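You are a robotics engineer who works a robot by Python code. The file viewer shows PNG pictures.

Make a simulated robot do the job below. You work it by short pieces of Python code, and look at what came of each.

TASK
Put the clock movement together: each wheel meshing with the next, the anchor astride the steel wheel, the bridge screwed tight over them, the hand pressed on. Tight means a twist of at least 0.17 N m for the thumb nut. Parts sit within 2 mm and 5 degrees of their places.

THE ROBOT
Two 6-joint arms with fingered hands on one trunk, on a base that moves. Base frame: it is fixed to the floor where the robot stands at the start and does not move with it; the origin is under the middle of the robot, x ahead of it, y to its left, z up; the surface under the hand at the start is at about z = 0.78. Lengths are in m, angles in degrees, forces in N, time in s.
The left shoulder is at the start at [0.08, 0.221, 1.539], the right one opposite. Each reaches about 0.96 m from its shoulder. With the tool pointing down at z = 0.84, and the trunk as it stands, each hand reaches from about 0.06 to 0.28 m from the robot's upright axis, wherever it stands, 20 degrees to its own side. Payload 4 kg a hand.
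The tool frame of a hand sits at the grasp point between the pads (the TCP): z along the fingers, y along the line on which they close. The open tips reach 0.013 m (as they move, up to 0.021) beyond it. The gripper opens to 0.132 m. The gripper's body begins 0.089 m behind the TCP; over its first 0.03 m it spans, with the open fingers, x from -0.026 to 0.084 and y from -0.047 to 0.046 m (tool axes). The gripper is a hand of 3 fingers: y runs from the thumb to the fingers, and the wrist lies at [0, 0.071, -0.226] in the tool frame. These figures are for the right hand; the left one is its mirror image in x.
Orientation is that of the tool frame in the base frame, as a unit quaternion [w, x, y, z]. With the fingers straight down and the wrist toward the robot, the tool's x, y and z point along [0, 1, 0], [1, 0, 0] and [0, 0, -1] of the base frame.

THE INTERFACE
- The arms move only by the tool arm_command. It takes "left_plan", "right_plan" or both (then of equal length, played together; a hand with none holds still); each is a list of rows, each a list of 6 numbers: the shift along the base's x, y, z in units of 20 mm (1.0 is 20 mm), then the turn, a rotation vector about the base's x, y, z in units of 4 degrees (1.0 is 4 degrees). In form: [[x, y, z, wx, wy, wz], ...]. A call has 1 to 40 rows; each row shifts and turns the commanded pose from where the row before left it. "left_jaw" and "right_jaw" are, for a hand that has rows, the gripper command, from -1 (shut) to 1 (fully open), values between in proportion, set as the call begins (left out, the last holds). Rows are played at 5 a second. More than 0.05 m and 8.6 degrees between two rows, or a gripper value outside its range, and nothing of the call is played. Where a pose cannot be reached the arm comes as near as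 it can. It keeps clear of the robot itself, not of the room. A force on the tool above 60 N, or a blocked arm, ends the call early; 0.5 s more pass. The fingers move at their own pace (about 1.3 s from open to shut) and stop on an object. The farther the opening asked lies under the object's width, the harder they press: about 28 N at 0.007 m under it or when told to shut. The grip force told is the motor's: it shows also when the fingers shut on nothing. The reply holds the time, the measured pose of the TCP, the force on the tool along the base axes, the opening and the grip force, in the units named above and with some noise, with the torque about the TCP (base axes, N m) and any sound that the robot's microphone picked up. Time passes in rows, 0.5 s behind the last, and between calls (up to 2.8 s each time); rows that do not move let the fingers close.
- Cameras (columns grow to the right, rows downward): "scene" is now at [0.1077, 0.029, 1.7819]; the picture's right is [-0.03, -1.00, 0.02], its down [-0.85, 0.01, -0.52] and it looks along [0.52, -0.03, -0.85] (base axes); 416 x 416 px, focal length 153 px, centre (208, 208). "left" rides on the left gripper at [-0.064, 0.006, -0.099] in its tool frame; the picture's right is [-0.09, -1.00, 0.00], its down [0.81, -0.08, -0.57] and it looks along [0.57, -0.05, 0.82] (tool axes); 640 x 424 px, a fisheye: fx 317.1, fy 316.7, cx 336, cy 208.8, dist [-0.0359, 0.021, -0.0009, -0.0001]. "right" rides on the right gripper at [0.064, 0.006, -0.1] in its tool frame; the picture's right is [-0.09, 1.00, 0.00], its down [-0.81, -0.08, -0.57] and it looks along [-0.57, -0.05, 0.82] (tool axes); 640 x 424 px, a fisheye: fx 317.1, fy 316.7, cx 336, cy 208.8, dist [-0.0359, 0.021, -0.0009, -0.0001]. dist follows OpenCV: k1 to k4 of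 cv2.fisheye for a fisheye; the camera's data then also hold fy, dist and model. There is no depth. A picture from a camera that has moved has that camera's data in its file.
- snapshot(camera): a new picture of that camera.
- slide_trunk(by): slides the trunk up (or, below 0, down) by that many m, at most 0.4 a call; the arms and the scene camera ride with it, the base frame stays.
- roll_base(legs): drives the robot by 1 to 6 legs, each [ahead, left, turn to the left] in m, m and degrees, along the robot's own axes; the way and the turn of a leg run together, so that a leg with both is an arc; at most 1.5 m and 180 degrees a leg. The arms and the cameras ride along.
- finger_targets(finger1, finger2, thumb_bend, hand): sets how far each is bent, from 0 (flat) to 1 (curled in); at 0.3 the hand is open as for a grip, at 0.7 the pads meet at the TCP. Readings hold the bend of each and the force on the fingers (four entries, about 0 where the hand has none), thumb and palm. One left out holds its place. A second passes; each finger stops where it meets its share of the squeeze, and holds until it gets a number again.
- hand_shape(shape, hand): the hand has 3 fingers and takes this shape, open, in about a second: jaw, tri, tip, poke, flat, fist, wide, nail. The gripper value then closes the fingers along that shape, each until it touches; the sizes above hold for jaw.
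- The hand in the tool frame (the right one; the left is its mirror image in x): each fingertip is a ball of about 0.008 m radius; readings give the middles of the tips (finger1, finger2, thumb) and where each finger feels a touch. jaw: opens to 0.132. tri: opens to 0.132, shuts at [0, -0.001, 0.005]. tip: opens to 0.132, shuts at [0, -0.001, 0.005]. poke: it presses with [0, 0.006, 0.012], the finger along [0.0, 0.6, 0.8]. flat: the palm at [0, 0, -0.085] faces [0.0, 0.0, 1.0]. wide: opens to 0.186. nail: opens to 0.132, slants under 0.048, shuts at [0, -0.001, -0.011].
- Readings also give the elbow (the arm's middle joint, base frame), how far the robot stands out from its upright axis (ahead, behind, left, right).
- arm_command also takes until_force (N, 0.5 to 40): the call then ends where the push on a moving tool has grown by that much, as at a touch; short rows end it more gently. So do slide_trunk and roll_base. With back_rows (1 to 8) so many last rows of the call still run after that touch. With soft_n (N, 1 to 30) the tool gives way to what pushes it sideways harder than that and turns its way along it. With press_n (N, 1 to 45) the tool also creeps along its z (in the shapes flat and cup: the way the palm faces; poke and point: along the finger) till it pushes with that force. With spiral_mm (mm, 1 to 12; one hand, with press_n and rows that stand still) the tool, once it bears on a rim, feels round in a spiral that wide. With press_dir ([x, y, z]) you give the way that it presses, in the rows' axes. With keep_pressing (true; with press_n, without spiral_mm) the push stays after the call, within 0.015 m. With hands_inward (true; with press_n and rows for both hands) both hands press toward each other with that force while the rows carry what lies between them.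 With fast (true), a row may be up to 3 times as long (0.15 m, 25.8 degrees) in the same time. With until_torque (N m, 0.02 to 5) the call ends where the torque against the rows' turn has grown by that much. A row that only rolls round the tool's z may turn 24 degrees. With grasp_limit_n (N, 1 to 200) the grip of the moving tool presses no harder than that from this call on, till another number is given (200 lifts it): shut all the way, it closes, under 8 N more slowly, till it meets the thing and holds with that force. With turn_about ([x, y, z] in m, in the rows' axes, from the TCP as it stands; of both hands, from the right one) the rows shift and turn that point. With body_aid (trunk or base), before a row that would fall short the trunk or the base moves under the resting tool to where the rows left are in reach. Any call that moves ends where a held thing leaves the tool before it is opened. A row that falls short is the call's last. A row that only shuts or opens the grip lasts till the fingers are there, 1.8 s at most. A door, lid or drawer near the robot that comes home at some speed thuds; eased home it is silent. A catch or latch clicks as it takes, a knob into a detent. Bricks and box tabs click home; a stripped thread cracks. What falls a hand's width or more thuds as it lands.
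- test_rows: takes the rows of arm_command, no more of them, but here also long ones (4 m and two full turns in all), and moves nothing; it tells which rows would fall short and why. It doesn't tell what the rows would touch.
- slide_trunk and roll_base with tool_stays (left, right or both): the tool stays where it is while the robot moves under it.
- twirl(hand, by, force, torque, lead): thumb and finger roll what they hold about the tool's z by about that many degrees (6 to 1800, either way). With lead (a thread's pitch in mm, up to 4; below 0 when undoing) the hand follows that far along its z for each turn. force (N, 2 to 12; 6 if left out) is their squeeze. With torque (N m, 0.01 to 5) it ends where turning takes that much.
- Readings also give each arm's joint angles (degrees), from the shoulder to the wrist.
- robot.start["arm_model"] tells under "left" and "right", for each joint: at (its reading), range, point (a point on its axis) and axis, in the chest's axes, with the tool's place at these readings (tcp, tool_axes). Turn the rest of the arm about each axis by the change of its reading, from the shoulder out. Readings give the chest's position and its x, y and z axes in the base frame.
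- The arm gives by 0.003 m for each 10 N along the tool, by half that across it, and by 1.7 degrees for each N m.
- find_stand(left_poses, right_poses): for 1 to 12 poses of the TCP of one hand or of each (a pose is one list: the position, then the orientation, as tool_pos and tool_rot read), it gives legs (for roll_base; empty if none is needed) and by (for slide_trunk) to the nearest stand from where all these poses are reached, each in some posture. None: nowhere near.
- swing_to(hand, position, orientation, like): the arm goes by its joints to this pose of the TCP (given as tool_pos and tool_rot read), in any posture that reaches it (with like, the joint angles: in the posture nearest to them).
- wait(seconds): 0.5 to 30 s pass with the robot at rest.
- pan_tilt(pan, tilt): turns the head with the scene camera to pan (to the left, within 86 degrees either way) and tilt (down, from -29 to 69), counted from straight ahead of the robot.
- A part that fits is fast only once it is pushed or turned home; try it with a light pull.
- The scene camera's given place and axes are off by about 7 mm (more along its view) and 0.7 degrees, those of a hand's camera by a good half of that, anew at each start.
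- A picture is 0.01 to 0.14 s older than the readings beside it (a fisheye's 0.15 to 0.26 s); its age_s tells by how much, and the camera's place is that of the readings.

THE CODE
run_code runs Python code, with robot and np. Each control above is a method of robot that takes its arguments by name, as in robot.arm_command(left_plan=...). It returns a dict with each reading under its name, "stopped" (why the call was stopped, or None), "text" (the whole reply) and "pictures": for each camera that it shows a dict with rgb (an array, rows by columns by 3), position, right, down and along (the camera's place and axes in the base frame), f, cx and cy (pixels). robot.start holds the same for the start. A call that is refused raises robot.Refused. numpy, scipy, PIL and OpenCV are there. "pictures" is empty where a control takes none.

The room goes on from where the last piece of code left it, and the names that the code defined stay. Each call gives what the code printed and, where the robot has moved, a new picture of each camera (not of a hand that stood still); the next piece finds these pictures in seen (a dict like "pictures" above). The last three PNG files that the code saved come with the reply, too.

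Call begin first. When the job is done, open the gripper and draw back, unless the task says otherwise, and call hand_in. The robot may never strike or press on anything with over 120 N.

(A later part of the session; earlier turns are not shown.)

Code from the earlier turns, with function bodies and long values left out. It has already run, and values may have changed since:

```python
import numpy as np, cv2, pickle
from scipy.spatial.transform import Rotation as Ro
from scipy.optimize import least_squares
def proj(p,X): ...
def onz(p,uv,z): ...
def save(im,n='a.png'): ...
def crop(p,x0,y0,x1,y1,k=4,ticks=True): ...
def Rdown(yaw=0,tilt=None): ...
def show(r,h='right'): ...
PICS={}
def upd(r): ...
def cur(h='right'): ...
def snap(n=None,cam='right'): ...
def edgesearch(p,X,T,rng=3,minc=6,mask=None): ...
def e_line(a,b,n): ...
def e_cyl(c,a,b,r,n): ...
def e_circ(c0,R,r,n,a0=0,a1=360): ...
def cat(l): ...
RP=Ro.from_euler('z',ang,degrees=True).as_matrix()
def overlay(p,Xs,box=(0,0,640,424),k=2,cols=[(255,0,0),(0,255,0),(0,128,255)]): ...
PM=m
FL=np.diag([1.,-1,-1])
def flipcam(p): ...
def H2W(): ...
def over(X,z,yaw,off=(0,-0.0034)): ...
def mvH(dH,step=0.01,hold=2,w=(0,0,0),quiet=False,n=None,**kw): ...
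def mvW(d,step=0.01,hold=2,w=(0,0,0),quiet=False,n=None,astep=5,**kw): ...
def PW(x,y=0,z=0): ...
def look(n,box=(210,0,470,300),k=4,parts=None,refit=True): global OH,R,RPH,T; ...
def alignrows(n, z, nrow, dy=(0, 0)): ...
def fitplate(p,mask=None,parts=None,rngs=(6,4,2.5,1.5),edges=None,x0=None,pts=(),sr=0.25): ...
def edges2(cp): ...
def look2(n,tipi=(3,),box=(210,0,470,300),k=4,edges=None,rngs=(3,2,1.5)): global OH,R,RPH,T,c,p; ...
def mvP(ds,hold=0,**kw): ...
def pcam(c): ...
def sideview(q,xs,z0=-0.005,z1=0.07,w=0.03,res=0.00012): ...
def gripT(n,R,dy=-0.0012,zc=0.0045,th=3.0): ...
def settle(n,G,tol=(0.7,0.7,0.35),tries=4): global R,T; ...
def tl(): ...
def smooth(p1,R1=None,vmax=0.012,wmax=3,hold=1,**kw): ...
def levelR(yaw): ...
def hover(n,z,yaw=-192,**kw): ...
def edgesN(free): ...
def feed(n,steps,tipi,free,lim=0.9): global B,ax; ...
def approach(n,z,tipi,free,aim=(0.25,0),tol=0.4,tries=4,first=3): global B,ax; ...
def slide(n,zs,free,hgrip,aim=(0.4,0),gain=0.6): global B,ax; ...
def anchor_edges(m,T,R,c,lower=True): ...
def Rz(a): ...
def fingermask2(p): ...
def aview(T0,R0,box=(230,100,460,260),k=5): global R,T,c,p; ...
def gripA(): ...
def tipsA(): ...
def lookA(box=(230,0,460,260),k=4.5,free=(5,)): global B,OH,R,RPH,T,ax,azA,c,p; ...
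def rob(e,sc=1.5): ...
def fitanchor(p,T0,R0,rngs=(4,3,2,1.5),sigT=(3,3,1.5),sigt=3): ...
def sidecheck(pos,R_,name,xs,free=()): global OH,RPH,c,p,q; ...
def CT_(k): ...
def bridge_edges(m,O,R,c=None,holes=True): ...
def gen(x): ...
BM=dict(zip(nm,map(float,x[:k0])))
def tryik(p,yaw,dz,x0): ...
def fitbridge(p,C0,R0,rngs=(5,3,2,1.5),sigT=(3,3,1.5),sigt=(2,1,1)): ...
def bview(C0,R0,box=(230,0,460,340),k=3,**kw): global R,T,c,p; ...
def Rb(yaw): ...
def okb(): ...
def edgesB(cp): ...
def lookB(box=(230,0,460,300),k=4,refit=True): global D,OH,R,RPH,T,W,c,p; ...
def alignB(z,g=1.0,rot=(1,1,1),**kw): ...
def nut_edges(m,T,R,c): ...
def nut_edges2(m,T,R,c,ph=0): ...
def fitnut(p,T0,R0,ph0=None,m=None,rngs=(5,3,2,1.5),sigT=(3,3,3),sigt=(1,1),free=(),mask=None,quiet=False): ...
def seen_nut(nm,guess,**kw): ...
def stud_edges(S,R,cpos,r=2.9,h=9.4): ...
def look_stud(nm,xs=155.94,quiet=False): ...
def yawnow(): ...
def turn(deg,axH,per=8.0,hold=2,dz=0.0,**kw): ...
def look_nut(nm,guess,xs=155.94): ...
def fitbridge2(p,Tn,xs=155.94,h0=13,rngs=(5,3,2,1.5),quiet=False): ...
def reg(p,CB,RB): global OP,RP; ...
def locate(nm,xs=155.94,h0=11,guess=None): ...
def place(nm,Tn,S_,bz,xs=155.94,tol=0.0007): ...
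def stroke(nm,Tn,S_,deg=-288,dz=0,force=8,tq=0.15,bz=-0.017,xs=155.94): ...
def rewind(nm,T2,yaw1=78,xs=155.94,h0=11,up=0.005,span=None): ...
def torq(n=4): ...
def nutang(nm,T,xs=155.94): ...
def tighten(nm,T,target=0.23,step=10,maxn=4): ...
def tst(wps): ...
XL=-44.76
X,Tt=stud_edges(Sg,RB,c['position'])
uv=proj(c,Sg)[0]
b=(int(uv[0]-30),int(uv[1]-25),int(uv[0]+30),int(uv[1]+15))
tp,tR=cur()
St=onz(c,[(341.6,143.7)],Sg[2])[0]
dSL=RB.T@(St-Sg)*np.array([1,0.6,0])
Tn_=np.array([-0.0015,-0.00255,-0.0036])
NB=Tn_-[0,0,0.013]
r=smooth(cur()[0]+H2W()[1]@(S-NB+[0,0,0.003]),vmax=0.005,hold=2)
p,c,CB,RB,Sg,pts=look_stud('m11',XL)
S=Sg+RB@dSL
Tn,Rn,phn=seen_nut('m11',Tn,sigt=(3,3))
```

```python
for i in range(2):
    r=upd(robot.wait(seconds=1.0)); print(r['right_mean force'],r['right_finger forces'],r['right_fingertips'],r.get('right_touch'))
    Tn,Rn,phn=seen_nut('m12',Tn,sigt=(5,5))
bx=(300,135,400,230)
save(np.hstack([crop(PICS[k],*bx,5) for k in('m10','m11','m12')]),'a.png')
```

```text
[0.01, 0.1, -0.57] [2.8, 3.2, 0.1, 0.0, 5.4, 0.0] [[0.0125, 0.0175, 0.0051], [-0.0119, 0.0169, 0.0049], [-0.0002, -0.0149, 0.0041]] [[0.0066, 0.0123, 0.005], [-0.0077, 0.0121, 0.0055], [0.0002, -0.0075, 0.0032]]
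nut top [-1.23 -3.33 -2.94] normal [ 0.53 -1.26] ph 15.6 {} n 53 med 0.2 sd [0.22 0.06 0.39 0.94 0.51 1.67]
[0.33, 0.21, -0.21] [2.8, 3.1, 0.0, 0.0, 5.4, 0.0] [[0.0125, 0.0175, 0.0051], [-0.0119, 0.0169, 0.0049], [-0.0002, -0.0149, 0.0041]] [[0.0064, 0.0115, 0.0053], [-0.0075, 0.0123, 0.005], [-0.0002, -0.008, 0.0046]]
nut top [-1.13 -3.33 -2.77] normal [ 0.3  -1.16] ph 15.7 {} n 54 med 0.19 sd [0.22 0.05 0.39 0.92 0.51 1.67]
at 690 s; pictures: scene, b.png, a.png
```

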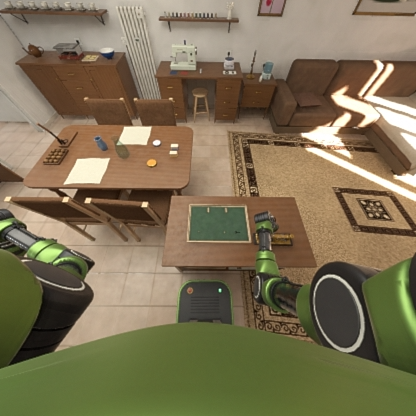

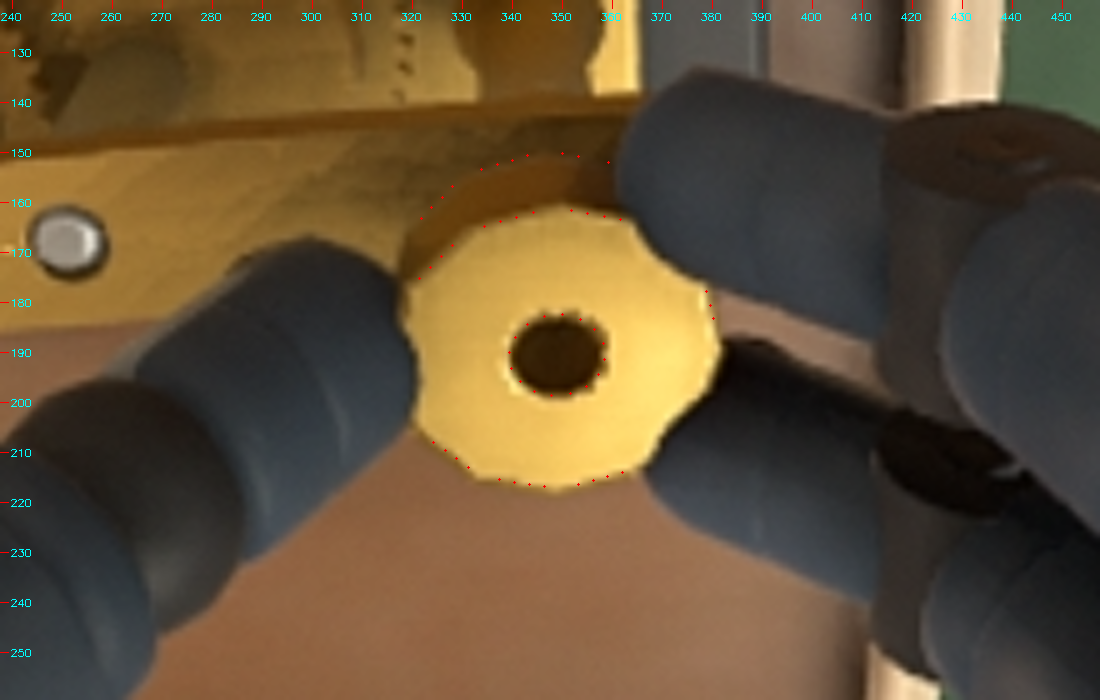

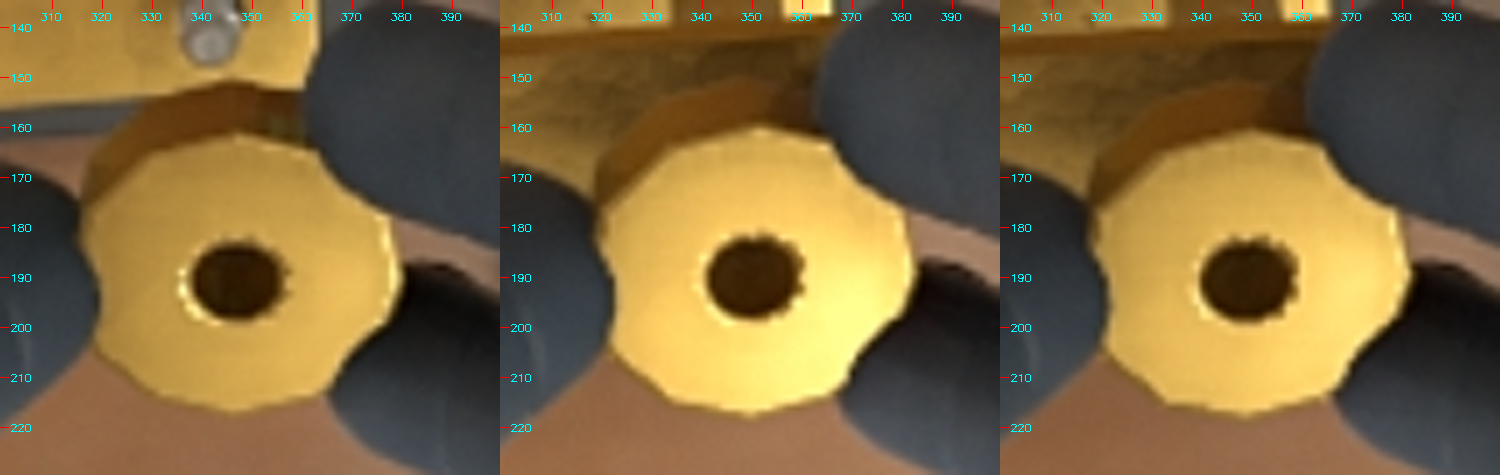

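```python
p,c,CB,RB,Sg,pts=look_stud('m12',XL); S=Sg+RB@dSL
NB=np.array([-0.0014,Tn[1]-0.013*Rn[1,2],-0.0163]); d=S-NB; print(NB*1000,d*1000)
r=mvH([d[0],d[1],-0.0015],n=1,hold=2)
p,c,CB,RB,Sg,pts=look_stud('m13',XL); S=Sg+RB@dSL
Tn,Rn,phn=seen_nut('m13',Tn,sigt=(5,5)); NB=np.array([-0.0014,Tn[1]-0.013*Rn[1,2],-0.0163]); d=S-NB; print(NB*1000,d*1000)
if np.linalg.norm(d[:2])<0.0008:
    r=mvW([0,0,-0.0105],step=0.0007,hold=0,until_force=2.0); print(r['right_finger forces'])
    r=upd(robot.wait(seconds=0.6)); print(r['right_mean force'],r['right_tool_pos'],r['right_finger forces'],r.get('right_touch'))
    Tn,Rn,phn=seen_nut('m14',Tn,sigt=(3,3)); _=fitbridge2(PICS['m14'],Tn,xs=XL,h0=17)
```

```text
bridge top centre [ -0.6   97.86 -31.32] normal [0.08 0.68] az 88.87 n 197 med 0.26 sd [0.14 0.18 0.29 0.15 0.47 0.08]
stud tip [ -2.57  -2.46 -20.72]
[ -1.4    -3.067 -16.3  ] [-0.6446  0.7987 -4.4216]
t 691.2 stop: None pos [0.5297, -0.0453, 0.8774] F [0.0, 0.1, -0.2] M [0.02, 0.0, -0.02] gap 0.0169 gf 6.6 q [12.2, 1.3, 0.0, 77.0, -40.9, -73.2, -91.4]
  >> right joints allow a turn about the tool's z of: [280.0, -60.0]
bridge top centre [  0.89  95.63 -28.61] normal [-0.4   0.87] az 88.98 n 202 med 0.25 sd [0.11 0.13 0.23 0.13 0.45 0.07]
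stud tip [ -0.96  -4.66 -17.69]
nut top [-1.2  -2.71 -3.08] normal [ 0.55 -0.43] ph 13.5 {} n 52 med 0.24 sd [0.21 0.06 0.38 0.99 0.49 1.79]
[ -1.4     -2.6146 -16.3   ] [ 0.9606 -1.8562 -1.3893]
at 691 s; pictures: scene, b.png
```

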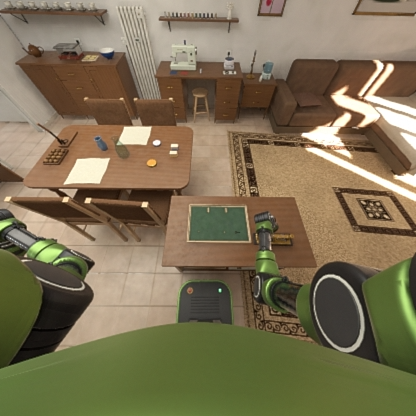

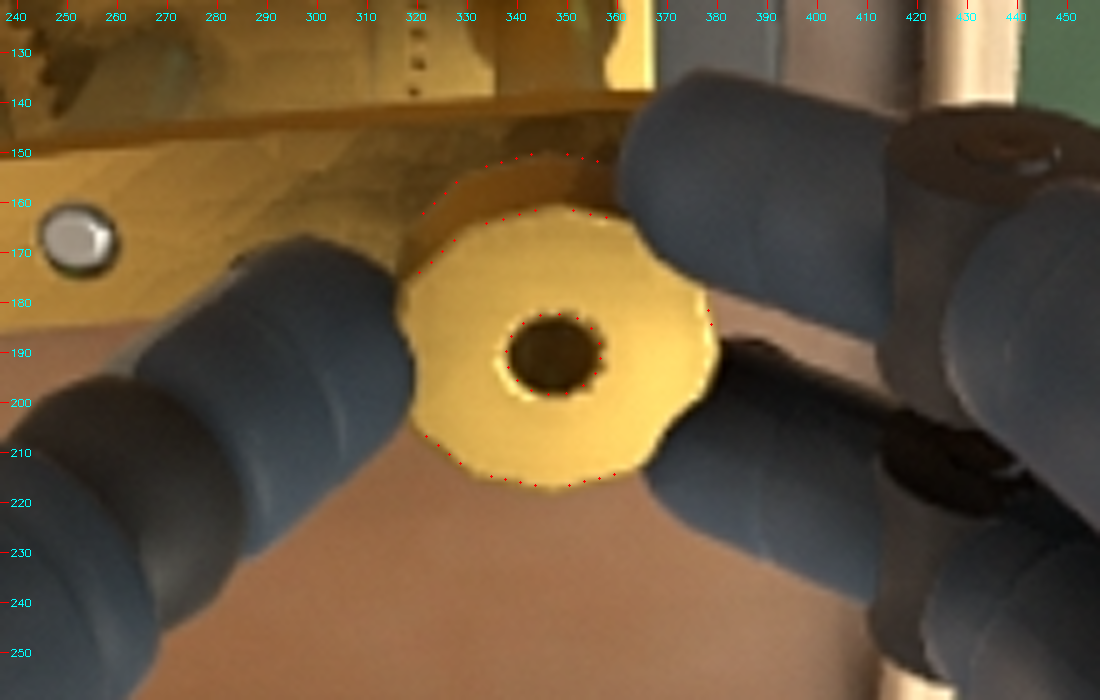

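```python
def fitlocal(p,xs,S0,Tn=None,span=60,rngs=(5,3,2,1.5),sigz=1.0,quiet=False,extra=None):
    c=flipcam(p); RH=p['tR']@FL; R0=RH.T@RP; x=np.zeros(6); mk=fingermask2(p).copy()
    if Tn is not None:
        Q=np.vstack([e_circ(Tn,R0,0.0135,24)[0],e_circ(Tn-R0[:,2]*0.0105,R0,0.0135,24)[0]])
        m=np.zeros(mk.shape,np.uint8); cv2.fillConvexPoly(m,cv2.convexHull(proj(c,Q).astype(np.int32)),1); mk|=m>0
    if extra is not None: mk|=extra
    Xb,Tb_=bridge_edges(BM,np.array([-xs/1000,0,0]),np.eye(3)); k=np.abs(Xb[:,0])<span/1000; Xb,Tb_=Xb[k],Tb_[k]
    cp=R0.T@(c['position']-S0); L=[(Xb,Tb_)]
    if abs(xs-XL)<1 or abs(xs-155.94)<1:
        L.append(e_cyl(cp,[0,0,-0.044],[0,0,-0.028],PM['rp']/1000,8)); az=np.degrees(np.arctan2(cp[1],cp[0]))
        L.append(e_circ(np.array([0,0,-0.0511]),np.eye(3),PM['rc']/1000,12,az-70,az+70))
        xe=(PM['x0'] if xs<0 else PM['x1'])-xs
        L.append(e_line(np.array([xe,-32,-51.1])/1000,np.array([xe,-14,-51.1])/1000,10))
    X0,T0=cat(L)
    def pose(x): return S0+x[:3]/1000,Ro.from_rotvec(np.radians(x[3:])).as_matrix()@R0
    def gen(x):
        S_,R_=pose(x); return S_+X0@R_.T,T0@R_.T
    for rng in rngs:
        E=edgesearch(c,*gen(x),rng=rng,mask=mk,minc=4)
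        f=lambda x: np.r_[rob(((proj(c,gen(x)[0])-E[0])*E[1]).sum(1)*E[2]/0.6),x[:3]/(3,3,sigz),x[3:]/(.3,.3,.4)]
        r=least_squares(f,x,max_nfev=20); x=r.x
    S_,R_=pose(x); sd=np.sqrt(np.diag(np.linalg.inv(r.jac.T@r.jac)))
    if not quiet: print('hole',(S_*1000).round(2),'n',E[2].sum(),'med',round(np.median(np.abs(r.fun[:-6][E[2]]))*0.6,2),'rot',x[3:].round(2),'sd',sd[:3].round(2))
    return S_,R_,gen(x)[0][E[2]],c
for nm in('m10','m11','m12','m13'):
    p=PICS[nm]; RH=p['tR']@FL; S0=RH.T@(PW(XL,0,52)-p['tp'])
    S_,R_,pts,c=fitlocal(p,XL,S0,Tn); print('   world',(p['tp']+RH@S_).round(4))
    if nm=='m10':
        St=onz(c,[(341.6,143.7)],S_[2]+0.0087)[0]; dSL2=R_.T@(St-S_); print('   stud offset',dSL2*1000)
save(overlay(c,[pts],(220,60,400,220),6),'a.png')
```

```text
hole [ -1.27  -1.71 -55.93] n 98 med 0.36 rot [ 0.67 -1.19  0.23] sd [0.18 0.1  0.41]
   world [ 0.5329 -0.0437  0.8495]
   stud offset [ 0.394  -0.3298  8.6905]
hole [ -2.3   -3.45 -30.87] n 72 med 0.28 rot [ 0.27 -1.21  0.45] sd [0.21 0.17 0.42]
   world [ 0.5327 -0.0423  0.8495]
hole [ -2.15  -3.08 -30.15] n 70 med 0.35 rot [ 0.1  -1.26  0.46] sd [0.23 0.18 0.47]
   world [ 0.5324 -0.0426  0.8502]
hole [ -1.26  -4.48 -28.67] n 67 med 0.3 rot [ 0.2  -1.21  0.48] sd [0.22 0.17 0.44]
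   world [ 0.532  -0.0412  0.8487]
at 691 s; pictures: a.png
```

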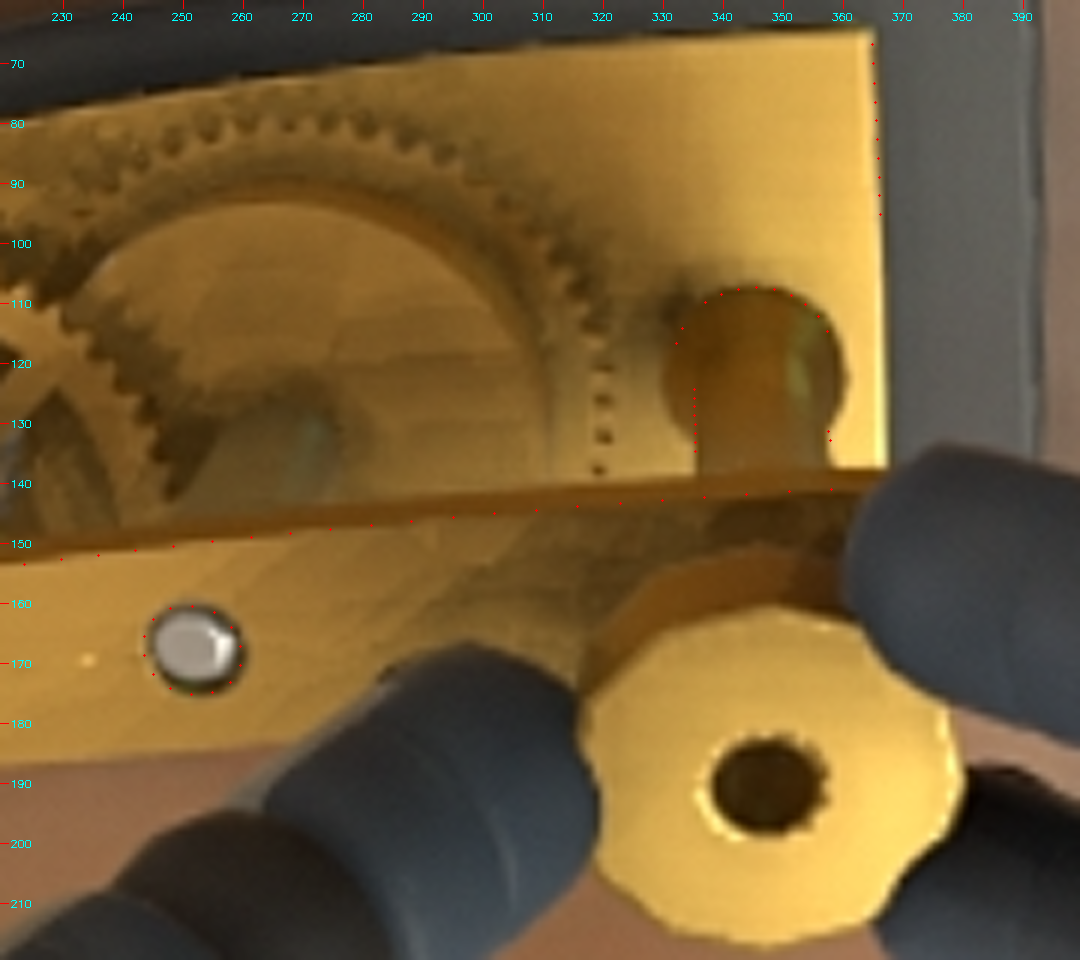

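```python
def nutoff(nm):
    global Tn
    Tn,Rn,phn=seen_nut(nm,Tn,sigt=(4,4)); p=PICS[nm]; RH=p['tR']@FL
    S_,R_,pts,c=fitlocal(p,XL,RH.T@(PW(XL,0,52)-p['tp']),Tn)
    NB=np.array([-0.0014,Tn[1]-0.013*Rn[1,2],-0.0163]); d=S_+R_@dSL2-NB; print('  stud - nut bottom',(d*1000).round(2)); return d
d=nutoff('m14')
for k in range(3):
    r=mvH([d[0],d[1],0],n=1,hold=3,quiet=True)
    d=nutoff('m14')
    if np.linalg.norm(d[:2])<0.0006: break
if np.linalg.norm(d[:2])<0.0007:
    r=mvW([0,0,-0.0105],step=0.0007,hold=0,until_force=2.0); print(r['right_finger forces'])
    r=upd(robot.wait(seconds=0.6)); print(r['right_mean force'],r['right_tool_pos'],r['right_finger forces'],r.get('right_touch'))
    d=nutoff('m15')
```

```text
nut top [-1.37 -2.74 -3.34] normal [ 0.61 -1.17] ph 13.2 {} n 52 med 0.23 sd [0.21 0.06 0.38 0.97 0.49 1.74]
hole [ -0.99  -4.47 -28.03] n 69 med 0.3 rot [ 0.21 -1.24  0.51] sd [0.22 0.17 0.45]
  stud - nut bottom [ 0.53 -1.64 -3.04]
nut top [-1.35 -2.79 -3.34] normal [ 0.64 -1.76] ph 13.2 {} n 52 med 0.2 sd [0.21 0.06 0.37 0.95 0.49 1.74]
hole [ -2.24  -2.29 -28.59] n 65 med 0.33 rot [ 0.25 -1.28  0.31] sd [0.24 0.18 0.47]
  stud - nut bottom [-0.71  0.45 -3.59]
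nut top [-1.27 -2.79 -3.21] normal [ 0.55 -1.59] ph 13.1 {} n 52 med 0.24 sd [0.21 0.06 0.38 0.98 0.49 1.75]
hole [ -1.43  -2.96 -28.98] n 69 med 0.27 rot [ 0.22 -1.21  0.14] sd [0.23 0.18 0.47]
  stud - nut bottom [ 0.09 -0.19 -3.98]
t 696.5 stop: stopped in row 15 (right hand): the force on the tool changed by as much as was asked; the commanded pose now lies on the row's line, as far along as the tool got pos [0.5316, -0.0449, 0.8682] F [0.8, 0.2, -1.3] M [0.03, -0.04, 0.0] gap 0.0163 gf 6.0 q [12.0, 1.9, 0.0, 74.6, -41.2, -71.9, -90.0]
  >> right joints allow a turn about the tool's z of: [280.0, -60.0]
  >> stopped in row 15 (right hand): the force on the tool changed by as much as was asked; the commanded pose now lies on the row's line, as far along as the tool got
[2.8, 3.8, 0.1, 0.0, 4.2, 0.1]
[1.82, 0.76, -0.94] [0.5316, -0.0449, 0.8682] [2.7, 3.8, 0.1, 0.0, 4.4, 0.1] [[0.0072, 0.012, 0.0054], [-0.0065, 0.0121, 0.0053], [0.0005, -0.0086, 0.0045]]
nut top [-1.35 -2.7  -3.07] normal [-0.87  1.44] ph 13.7 {} n 51 med 0.25 sd [0.25 0.06 0.44 0.92 0.51 1.81]
hole [ -0.43  -2.3  -17.86] n 58 med 0.32 rot [ 0.13 -1.12  0.44] sd [0.25 0.18 0.44]
  stud - nut bottom [1.11 1.09 7.14]
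at 697 s; pictures: scene, right, b.png
```

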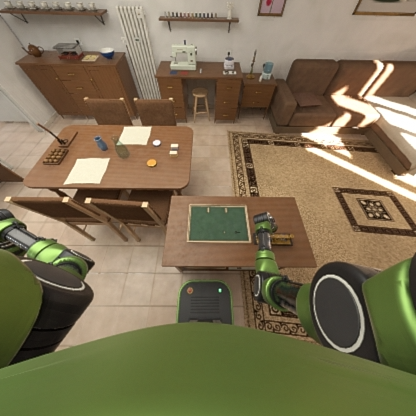

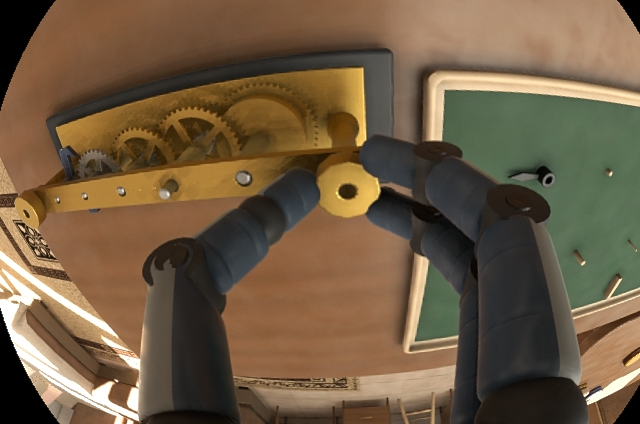

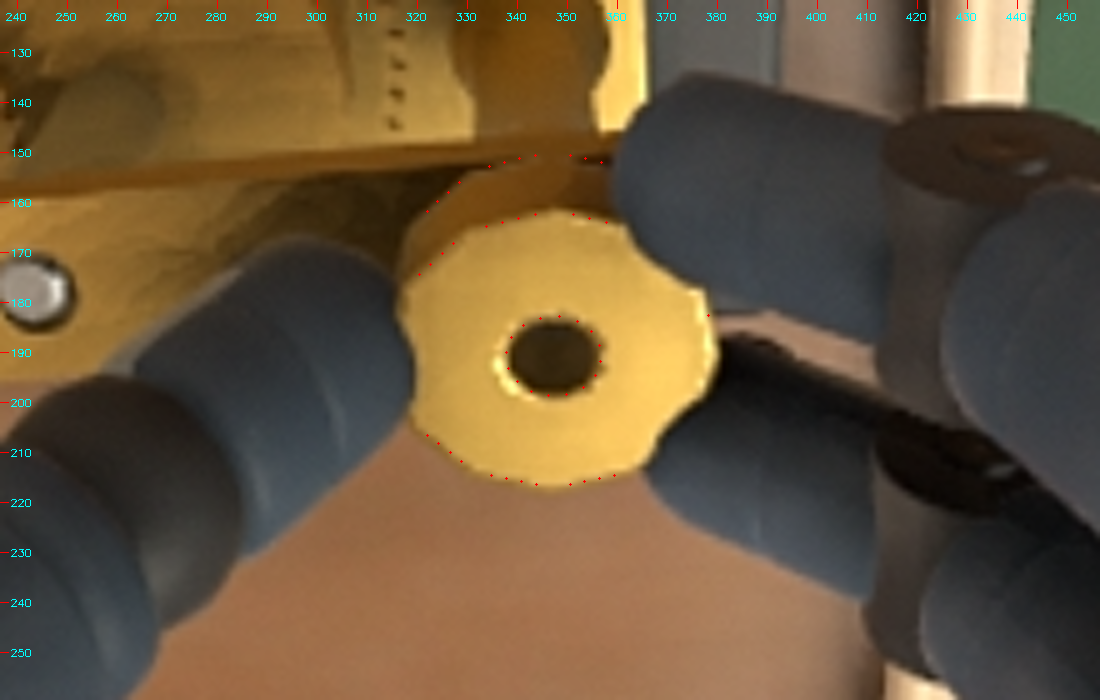

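```python
r=mvW([0.0005,0.0002,0],n=1,hold=2); print(r['right_mean force'])
AX=np.array([-0.0011,-0.0026])
r=turn(-272,AX,per=8.0,dz=-0.0005,until_torque=0.15); print(r.get('right_touch'))
T2,_,ph2=seen_nut('m16',Tn,sigt=(.5,.5))
assert not r['stopped']
Tn,S_,ph=rewind('m17',T2,xs=XL,h0=15,up=0.004)
```

```text
t 697.8 stop: None pos [0.5316, -0.045, 0.8682] F [2.3, 0.9, -1.1] M [0.0, -0.02, -0.01] gap 0.0163 gf 5.6 q [12.0, 1.9, 0.0, 74.6, -41.2, -71.9, -90.0]
  >> right joints allow a turn about the tool's z of: [280.0, -60.0]
[1.53, 0.87, -1.45]
t 705.3 stop: None pos [0.5356, -0.0435, 0.8692] F [-0.2, 0.0, -1.2] M [0.0, 0.01, 0.0] gap 0.0171 gf 6.3 q [25.7, -4.2, 0.0, 81.4, 22.6, -42.4, 144.8]
  >> right joints allow a turn about the tool's z of: [10.0, -330.0]
  yaw 165.9 ff [3.1, 3.8, 0.0, 0.0, 4.3, 0.0] meanF [-0.61, 0.28, -1.62]
[[0.0061, 0.012, 0.0048], [-0.0077, 0.0123, 0.0052], [0.0011, -0.0087, 0.0042]]
nut top [-2.1  -2.68 -4.41] normal [-0.86 -0.57] ph 13.6 {} n 54 med 0.15 sd [0.19 0.05 0.34 0.43 0.34 1.6 ]
t 714.9 stop: None pos [0.5294, -0.0437, 0.8725] F [0.2, -0.6, -0.1] M [0.02, -0.01, 0.03] gap 0.0325 gf 0.0 q [12.0, 1.5, 0.0, 75.8, -41.0, -72.5, -90.3]
  >> right joints allow a turn about the tool's z of: [280.0, -60.0]
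  yaw 77.8 ff [0.1, 0.0, 0.1, 0.0, 0.0, 0.0] meanF [0.43, -0.15, -0.17]
nut top [-3.46 -2.   -8.75] normal [-0.25 -0.28] ph 13.9 {} n 80 med 0.19 sd [0.15 0.04 0.27 0.39 0.33 1.25]
nut top rel. bridge hole [-0.21  0.35 14.53] bridge z -23.28 n 176 med 0.23 rot [-0.01 -0.12 -0.02]
  world nut [ 0.5333 -0.0425  0.8638] bridge z 0.8492 dev from guess [-0.3 -0.1 -0.1]
at 715 s; pictures: scene, right, b.png
```

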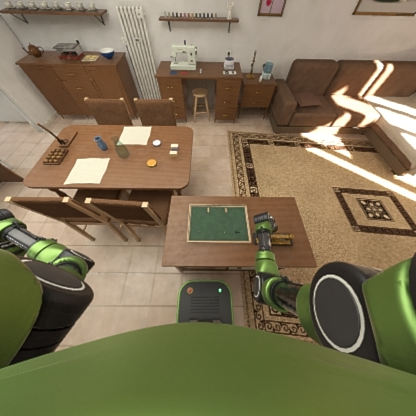

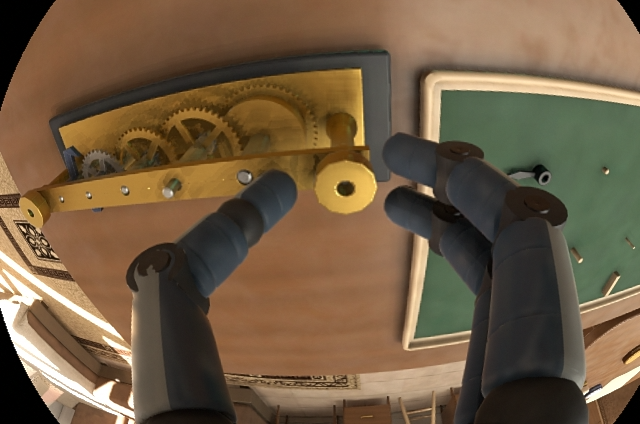

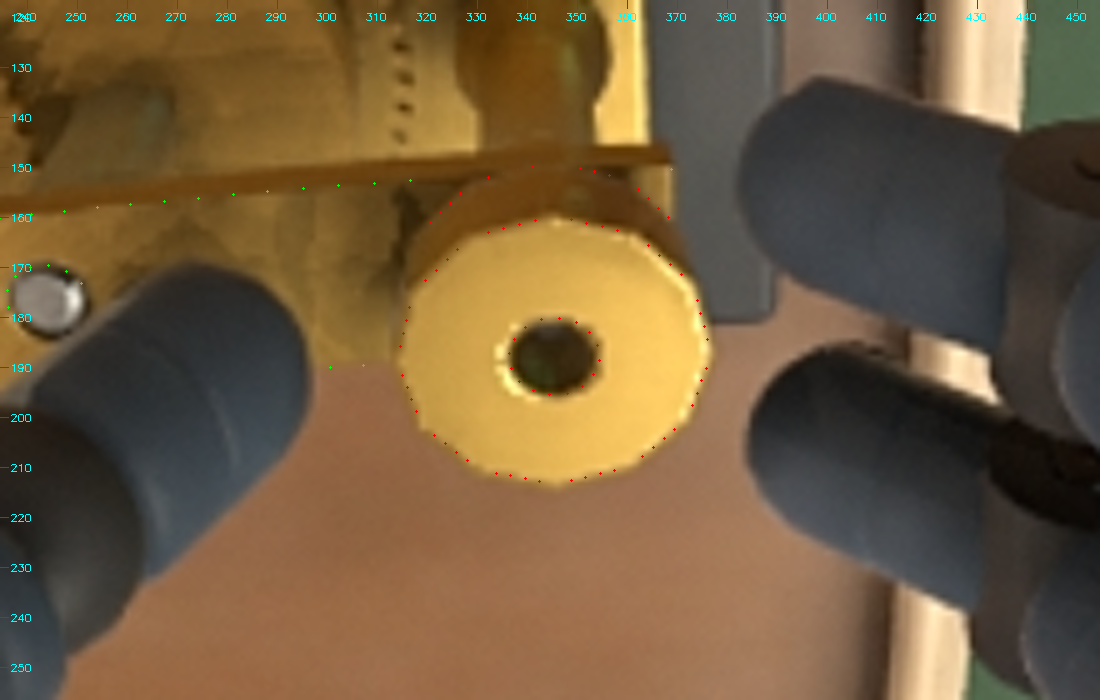

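```python
G=np.array([0,-0.002,-0.0028])
for i in (18,19):
    T2,r=stroke('m%d'%i,Tn,S_,deg=-272,bz=-0.018,xs=XL,dz=-0.0004)
    if r['stopped']: break
    Tn,S_,ph=rewind('m%dr'%i,T2,xs=XL,h0=14,up=0.004)
```

```text
nut top [-0.18 -1.73 -3.32] normal [-0.18 -0.15] ph 14.6 {} n 80 med 0.26 sd [0.14 0.04 0.25 0.39 0.33 1.21]
nut top rel. bridge hole [ 0.19  0.33 14.51] bridge z -17.82 n 175 med 0.22 rot [-0.07 -0.17 -0.08]
  world nut [ 0.5328 -0.0426  0.8654] bridge z 0.8509 dev from guess [-0.2  0.3  0.2]
  grip 6.2 [2.9, 2.7, 0.0, 0.0, 6.7, 0.0] [-0.24, -0.78, 0.16] [[0.007, 0.0127, 0.0052], [-0.0066, 0.0102, 0.005], [-0.0002, -0.0103, 0.0045]]
t 726.1 stop: None pos [0.5353, -0.043, 0.867] F [-1.3, 0.9, -0.6] M [-0.05, 0.01, 0.0] gap 0.0158 gf 5.3 q [25.6, -4.4, 0.0, 81.3, 23.0, -41.7, 144.6]
  >> right joints allow a turn about the tool's z of: [10.0, -330.0]
  yaw 165.9 ff [3.7, 5.0, 0.0, 0.1, 5.0, 0.0] meanF [-1.56, 1.25, 0.05]
   [[0.007, 0.0132, 0.0056], [-0.0076, 0.0114, 0.0043], [-0.0001, -0.0095, 0.0041]]
  T2 [-0.65 -2.89 -3.87] phase 14.6 12.0
t 735.6 stop: None pos [0.5315, -0.0455, 0.8733] F [-0.1, 0.2, -0.2] M [0.04, -0.01, 0.02] gap 0.0322 gf 0.1 q [12.1, 1.9, 0.0, 75.2, -40.8, -72.1, -90.7]
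  >> right joints allow a turn about the tool's z of: [280.0, -60.0]
  yaw 78.4 ff [0.1, 0.0, 0.1, 0.0, 0.0, 0.0] meanF [0.31, 0.28, -0.11]
nut top [-0.64 -2.   -8.32] normal [-0.27 -0.13] ph 14.0 {} n 79 med 0.19 sd [0.15 0.04 0.27 0.39 0.33 1.27]
nut top rel. bridge hole [-0.16  0.14 13.89] bridge z -22.21 n 175 med 0.23 rot [-0.09 -0.09  0.83]
  world nut [ 0.5326 -0.0436  0.865 ] bridge z 0.8511 dev from guess [0.1 1.1 2.1]
Traceback (most recent call last):
  File "code161", line 5, in <module>
    Tn,S_,ph=rewind('m%dr'%i,T2,xs=XL,h0=14,up=0.004)
             ~~~~~~^^^^^^^^^^^^^^^^^^^^^^^^^^^^^^^^^^
  File "code131", line 20, in rewind
    return locate(nm,xs,h0)
  File "code130", line 16, in locate
    assert np.linalg.norm(Tn-g)<0.004 and abs((p['tp']+RH@S_)[2]-0.849)<0.002,'fit doubtful'
           ^^^^^^^^^^^^^^^^^^^^^^^^^^^^^^^^^^^^^^^^^^^^^^^^^^^^^^^^^^^^^^^^^^
AssertionError: fit doubtful
at 736 s; pictures: scene, b.png
```

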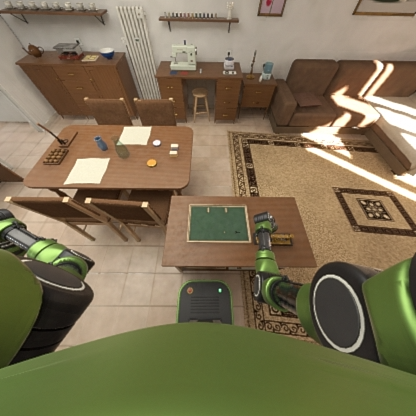

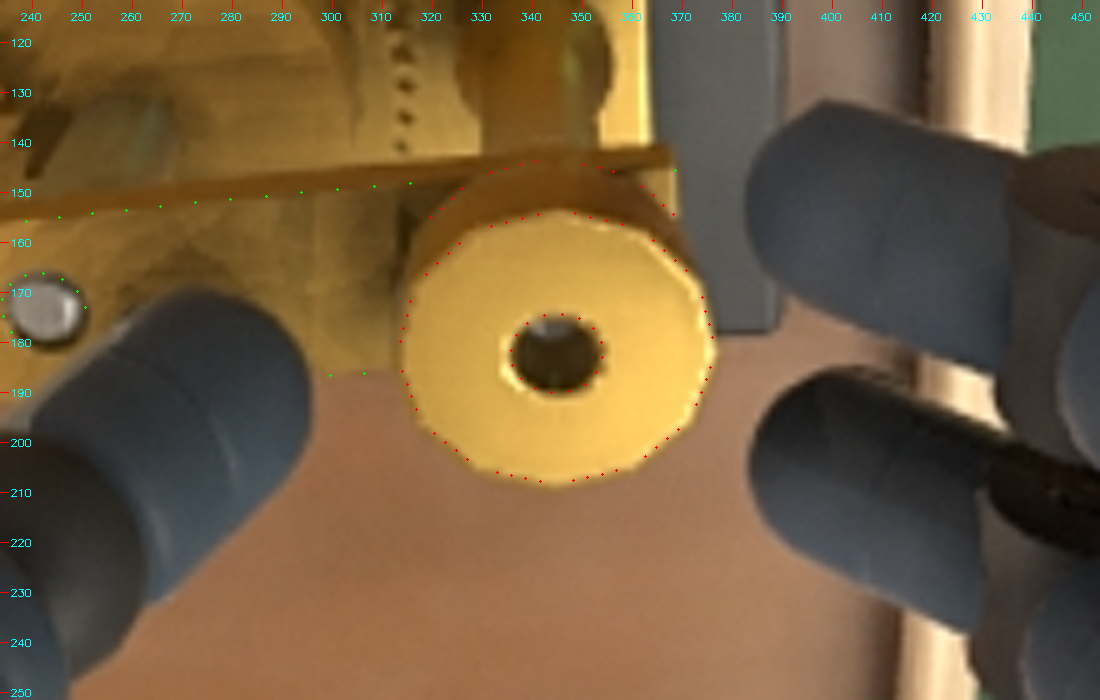

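```python
def locate(nm,xs=155.94,h0=11,guess=None):
    p=snap(nm); RH=p['tR']@FL
    g=RH.T@(PW(xs,0,52.3+h0)-p['tp']) if guess is None else guess
    Tn,Rn,ph,pts,c=fitnut(p,g,RH.T,sigt=(.5,.5),rngs=(9,5,3,2,1.5),sigT=(4,4,1.5))
    S_,R_,pts2,c=fitbridge2(p,Tn,xs=xs,h0=h0)
    uv=proj(c,Tn)[0]; b=(int(uv[0]-110),int(uv[1]-70),int(uv[0]+110),int(uv[1]+70)); save(overlay(c,[pts,pts2],b,5),'b.png')
    print('  world nut',(p['tp']+RH@Tn).round(4),'bridge z',round((p['tp']+RH@S_)[2],4),'dev from guess',((Tn-g)*1000).round(1))
    assert np.linalg.norm(Tn-g)<0.004 and abs((p['tp']+RH@S_)[2]-0.8497)<0.0028,'fit doubtful'
    return Tn,S_,ph
Tn,S_,ph=locate('m18r',XL,14)
for i in (19,20):
    T2,r=stroke('m%d'%i,Tn,S_,deg=-272,bz=-0.0175,xs=XL,dz=-0.0003)
    if r['stopped']: break
    Tn,S_,ph=rewind('m%dr'%i,T2,xs=XL,h0=13,up=0.004)
```

```text
nut top [-0.66 -2.02 -8.36] normal [-0.36 -0.23] ph 13.4 {} n 80 med 0.2 sd [0.15 0.04 0.27 0.39 0.33 1.26]
nut top rel. bridge hole [-0.2   0.21 13.77] bridge z -22.12 n 177 med 0.22 rot [-0.14 -0.07  0.85]
  world nut [ 0.5326 -0.0436  0.865 ] bridge z 0.8512 dev from guess [0.1 1.1 1.7]
nut top [-0.3  -2.38 -3.56] normal [-0.04 -0.32] ph 12.5 {} n 80 med 0.22 sd [0.14 0.04 0.25 0.39 0.32 1.21]
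nut top rel. bridge hole [-0.02  0.27 13.87] bridge z -17.43 n 170 med 0.22 rot [ 0.06 -0.28  0.02]
  world nut [ 0.5317 -0.0424  0.8633] bridge z 0.8494 dev from guess [-0.3 -0.4  0.2]
  grip 6.8 [3.4, 3.0, 0.1, 0.1, 5.8, 0.0] [0.17, 0.59, 0.08] [[0.0071, 0.0122, 0.0057], [-0.0079, 0.0092, 0.0051], [0.0001, -0.0086, 0.0036]]
t 746.3 stop: None pos [0.5351, -0.0434, 0.8668] F [-3.4, 2.3, -1.4] M [-0.01, 0.0, 0.02] gap 0.0155 gf 8.0 q [25.4, -4.4, 0.0, 81.1, 22.7, -41.4, 144.5]
  >> right joints allow a turn about the tool's z of: [10.0, -330.0]
  yaw 166.0 ff [4.9, 6.3, 0.0, 0.1, 5.3, 0.0] meanF [-2.01, 1.24, -0.04]
   [[0.0071, 0.0136, 0.0046], [-0.008, 0.0115, 0.0053], [-0.0001, -0.0093, 0.0037]]
  T2 [-0.7  -2.72 -3.42] phase 12.5 11.8
t 755.5 stop: None pos [0.5311, -0.0446, 0.871] F [1.0, 0.5, -0.5] M [0.0, 0.02, 0.01] gap 0.0334 gf 0.1 q [12.1, 1.9, 0.0, 75.1, -40.8, -72.3, -90.4]
  >> right joints allow a turn about the tool's z of: [280.0, -60.0]
  yaw 78.1 ff [0.1, 0.0, 0.0, 0.0, 0.0, 0.1] meanF [0.26, -0.74, 0.23]
nut top [-1.43 -2.09 -8.89] normal [-0.04 -0.44] ph 13.6 {} n 80 med 0.2 sd [0.15 0.04 0.27 0.4  0.33 1.27]
nut top rel. bridge hole [-0.05  0.27 13.04] bridge z -21.93 n 173 med 0.19 rot [-0.19 -0.14  0.8 ]
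  world nut [ 0.533  -0.0428  0.8621] bridge z 0.8491 dev from guess [-0.1  0.2 -0.2]
nut top [ 0.24 -2.5  -3.66] normal [-0.34 -0.03] ph 12.2 {} n 79 med 0.19 sd [0.14 0.04 0.25 0.38 0.32 1.24]
nut top rel. bridge hole [ 0.02  0.04 13.56] bridge z -17.22 n 164 med 0.18 rot [ 0.04 -0.22 -0.02]
  world nut [ 0.5335 -0.0423  0.863 ] bridge z 0.8494 dev from guess [ 0.2 -0.5  0.8]
  grip 6.7 [3.3, 1.9, 0.0, 0.0, 4.6, 0.0] [0.1, 0.77, 0.15] [[0.0075, 0.0134, 0.0048], [-0.0074, 0.0098, 0.0044], [-0.0004, -0.0088, 0.0029]]
t 765.9 stop: None pos [0.5356, -0.0435, 0.8663] F [-3.6, -0.5, 0.1] M [-0.01, 0.02, 0.02] gap 0.0153 gf 8.0 q [25.4, -4.3, 0.0, 80.9, 22.8, -41.3, 144.8]
  >> right joints allow a turn about the tool's z of: [10.0, -330.0]
  yaw 165.8 ff [6.2, 5.3, 0.1, 0.1, 5.1, 0.0] meanF [-4.08, -0.92, -0.37]
   [[0.0059, 0.0129, 0.0058], [-0.0082, 0.0111, 0.0054], [0.0001, -0.0081, 0.004]]
  T2 [-0.57 -3.03 -4.28] phase 12.2 10.5
t 775.4 stop: None pos [0.5313, -0.0443, 0.8699] F [0.7, -0.9, 0.3] M [0.0, -0.06, -0.01] gap 0.034 gf 0.1 q [11.9, 1.9, 0.0, 75.0, -41.0, -72.4, -90.5]
  >> right joints allow a turn about the tool's z of: [280.0, -60.0]
  yaw 78.2 ff [0.1, 0.0, 0.1, 0.0, 0.1, 0.0] meanF [0.34, -0.56, 0.01]
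nut top [-1.51 -1.41 -9.02] normal [ 0.09 -0.28] ph 11.6 {} n 79 med 0.2 sd [0.15 0.04 0.27 0.4  0.34 1.24]
nut top rel. bridge hole [-0.09  0.17 12.4 ] bridge z -21.41 n 168 med 0.22 rot [-0.08 -0.03  0.89]
  world nut [ 0.5331 -0.0432  0.8609] bridge z 0.8485 dev from guess [-0.3  0.6 -1.4]
at 775 s; pictures: scene, b.png
```

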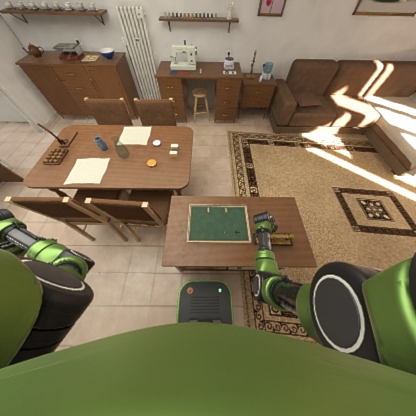

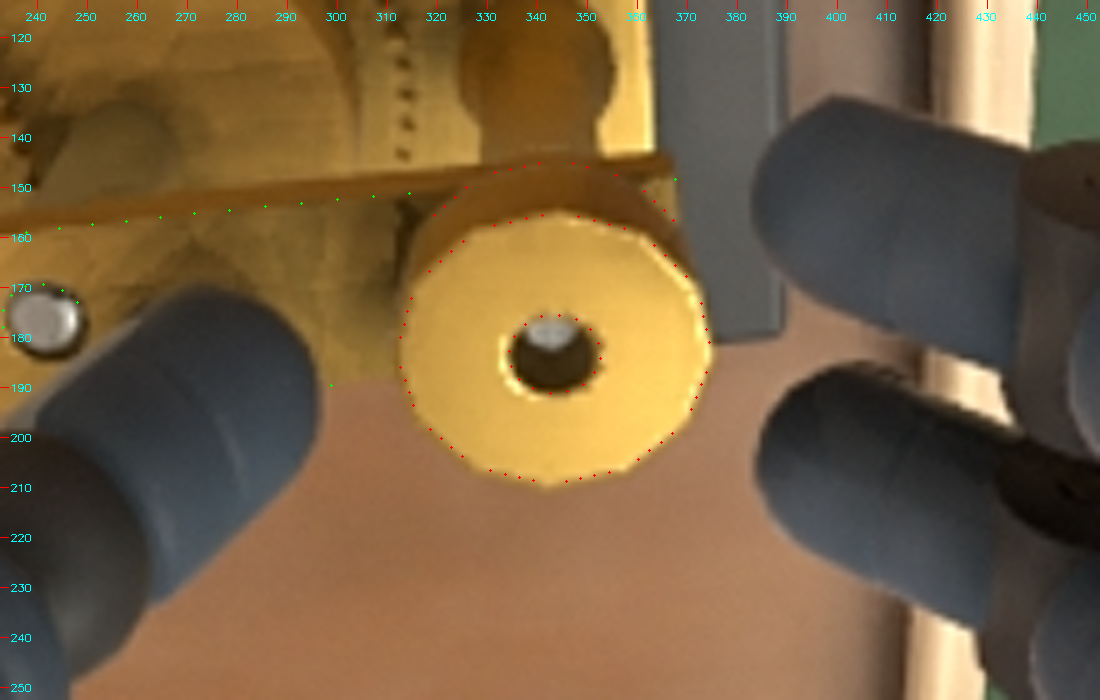

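```python
T2,r=stroke('m21',Tn,S_,deg=-272,bz=-0.017,xs=XL,dz=0,tq=0.1)
M=torq(3)
```

```text
nut top [-0.3  -1.69 -4.22] normal [ 0.15 -0.07] ph 12.0 {} n 79 med 0.27 sd [0.15 0.04 0.26 0.39 0.33 1.24]
nut top rel. bridge hole [ 0.07  0.25 12.28] bridge z -16.49 n 171 med 0.23 rot [-0.01 -0.22 -0.04]
  world nut [ 0.5335 -0.043   0.8611] bridge z 0.8488 dev from guess [-0.3  0.3  0.4]
  grip 5.1 [2.9, 2.2, 0.1, 0.1, 4.2, 0.0] [0.0, 0.37, 0.05] [[0.0065, 0.0123, 0.0044], [-0.0066, 0.0093, 0.0049], [0.0004, -0.0103, 0.0029]]
t 785.8 stop: None pos [0.5345, -0.0429, 0.8652] F [-2.5, 2.4, -0.5] M [0.03, 0.08, 0.01] gap 0.0164 gf 8.2 q [25.7, -4.2, 0.0, 80.8, 23.0, -41.6, 144.4]
  >> right joints allow a turn about the tool's z of: [10.0, -330.0]
  yaw 165.9 ff [5.1, 5.7, 0.1, 0.0, 4.5, 0.0] meanF [-2.85, 2.75, 0.12]
   [[0.0067, 0.0112, 0.0069], [-0.008, 0.011, 0.0054], [-0.0002, -0.009, 0.0033]]
  T2 [-1.29 -2.3  -4.77] phase 12.0 12.5
  Mz [0.01, 0.01, 0.04] mean M [0.03 0.01 0.02] F [-2.99  2.74  0.04]
at 787 s; pictures: scene, right, b.png
```

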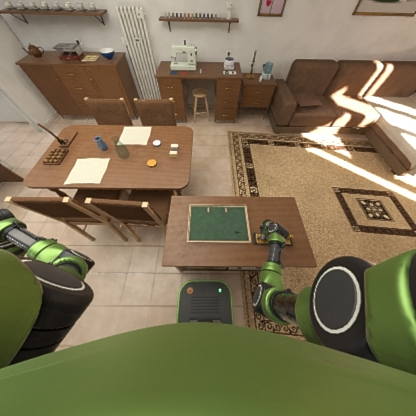

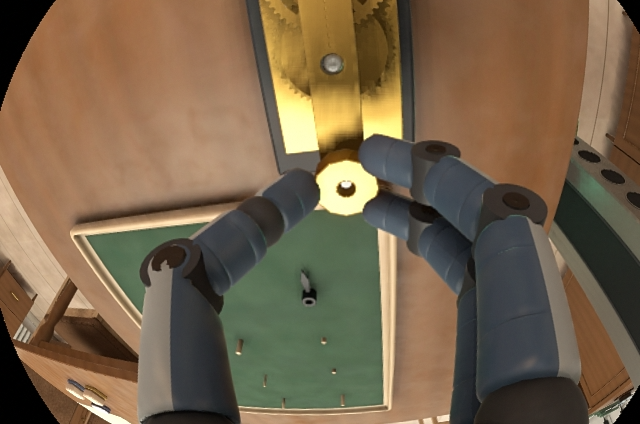

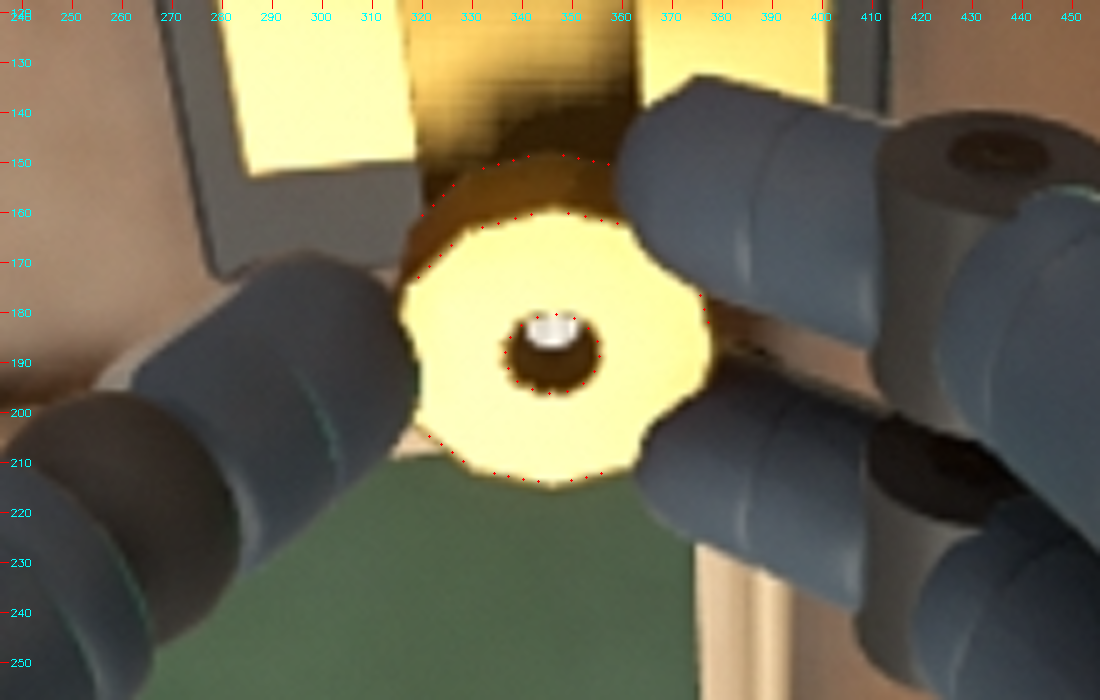

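```python
Tn,S_,ph=rewind('m21r',T2,xs=XL,h0=12,up=0.005)
T2,r=stroke('m22',Tn,S_,deg=-272,bz=-0.0162,xs=XL,dz=0,tq=0.1)
M=torq(3)
```

```text
t 796.5 stop: None pos [0.5323, -0.0454, 0.8716] F [0.4, 1.1, -0.7] M [0.02, -0.03, 0.01] gap 0.0345 gf 0.0 q [12.0, 2.0, 0.0, 75.0, -40.8, -72.4, -90.7]
  >> right joints allow a turn about the tool's z of: [280.0, -60.0]
  yaw 78.4 ff [0.0, 0.0, 0.0, 0.0, 0.0, 0.0] meanF [0.63, -0.09, -0.05]
nut top [ -1.82  -1.42 -10.56] normal [ 0.43 -0.38] ph 12.8 {} n 77 med 0.24 sd [0.16 0.04 0.29 0.4  0.35 1.31]
nut top rel. bridge hole [-0.13  0.25 11.67] bridge z -22.23 n 167 med 0.23 rot [ 0.1  -0.19  1.01]
  world nut [ 0.5343 -0.0443  0.861 ] bridge z 0.8494 dev from guess [-1.7  1.4 -0.2]
nut top [ 0.44 -1.94 -4.22] normal [-0.35  0.03] ph 12.2 {} n 77 med 0.21 sd [0.16 0.04 0.27 0.39 0.34 1.27]
nut top rel. bridge hole [-0.05 -0.15 12.11] bridge z -16.33 n 174 med 0.22 rot [-0.01 -0.03  0.12]
  world nut [ 0.5333 -0.0427  0.8615] bridge z 0.8494 dev from guess [0.4 0.1 0.3]
  grip 6.0 [1.9, 1.8, 0.0, 0.0, 3.6, 0.1] [0.11, 0.25, 0.14] [[0.0065, 0.0128, 0.0049], [-0.0076, 0.0096, 0.0059], [-0.0005, -0.0099, 0.0043]]
t 805.0 stop: stopped in row 19 (right hand): the torque grew by the amount asked; the commanded pose is now the measured one pos [0.5314, -0.0414, 0.8643] F [-1.8, 0.5, 0.5] M [-0.01, 0.02, 0.03] gap 0.0184 gf 7.5 q [26.6, 16.2, 0.0, 55.3, 20.1, -106.1, 31.2]
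  >> right joints allow a turn about the tool's z of: [130.0, -210.0]
  >> stopped in row 19 (right hand): the torque grew by the amount asked; the commanded pose is now the measured one
  yaw -69.7 ff [4.3, 3.0, 0.1, 0.0, 7.5, 0.0] meanF None
   [[0.0066, 0.0118, 0.0039], [-0.0081, 0.0099, 0.0047], [0.0009, -0.0102, 0.0032]]
  T2 [ 0.55 -1.35 -1.98] phase 12.2 21.8
  Mz [0.04, 0.05, 0.06] mean M [-0.007  0.     0.05 ] F [-1.42  0.74  0.24]
at 807 s; pictures: scene, right, b.png
```

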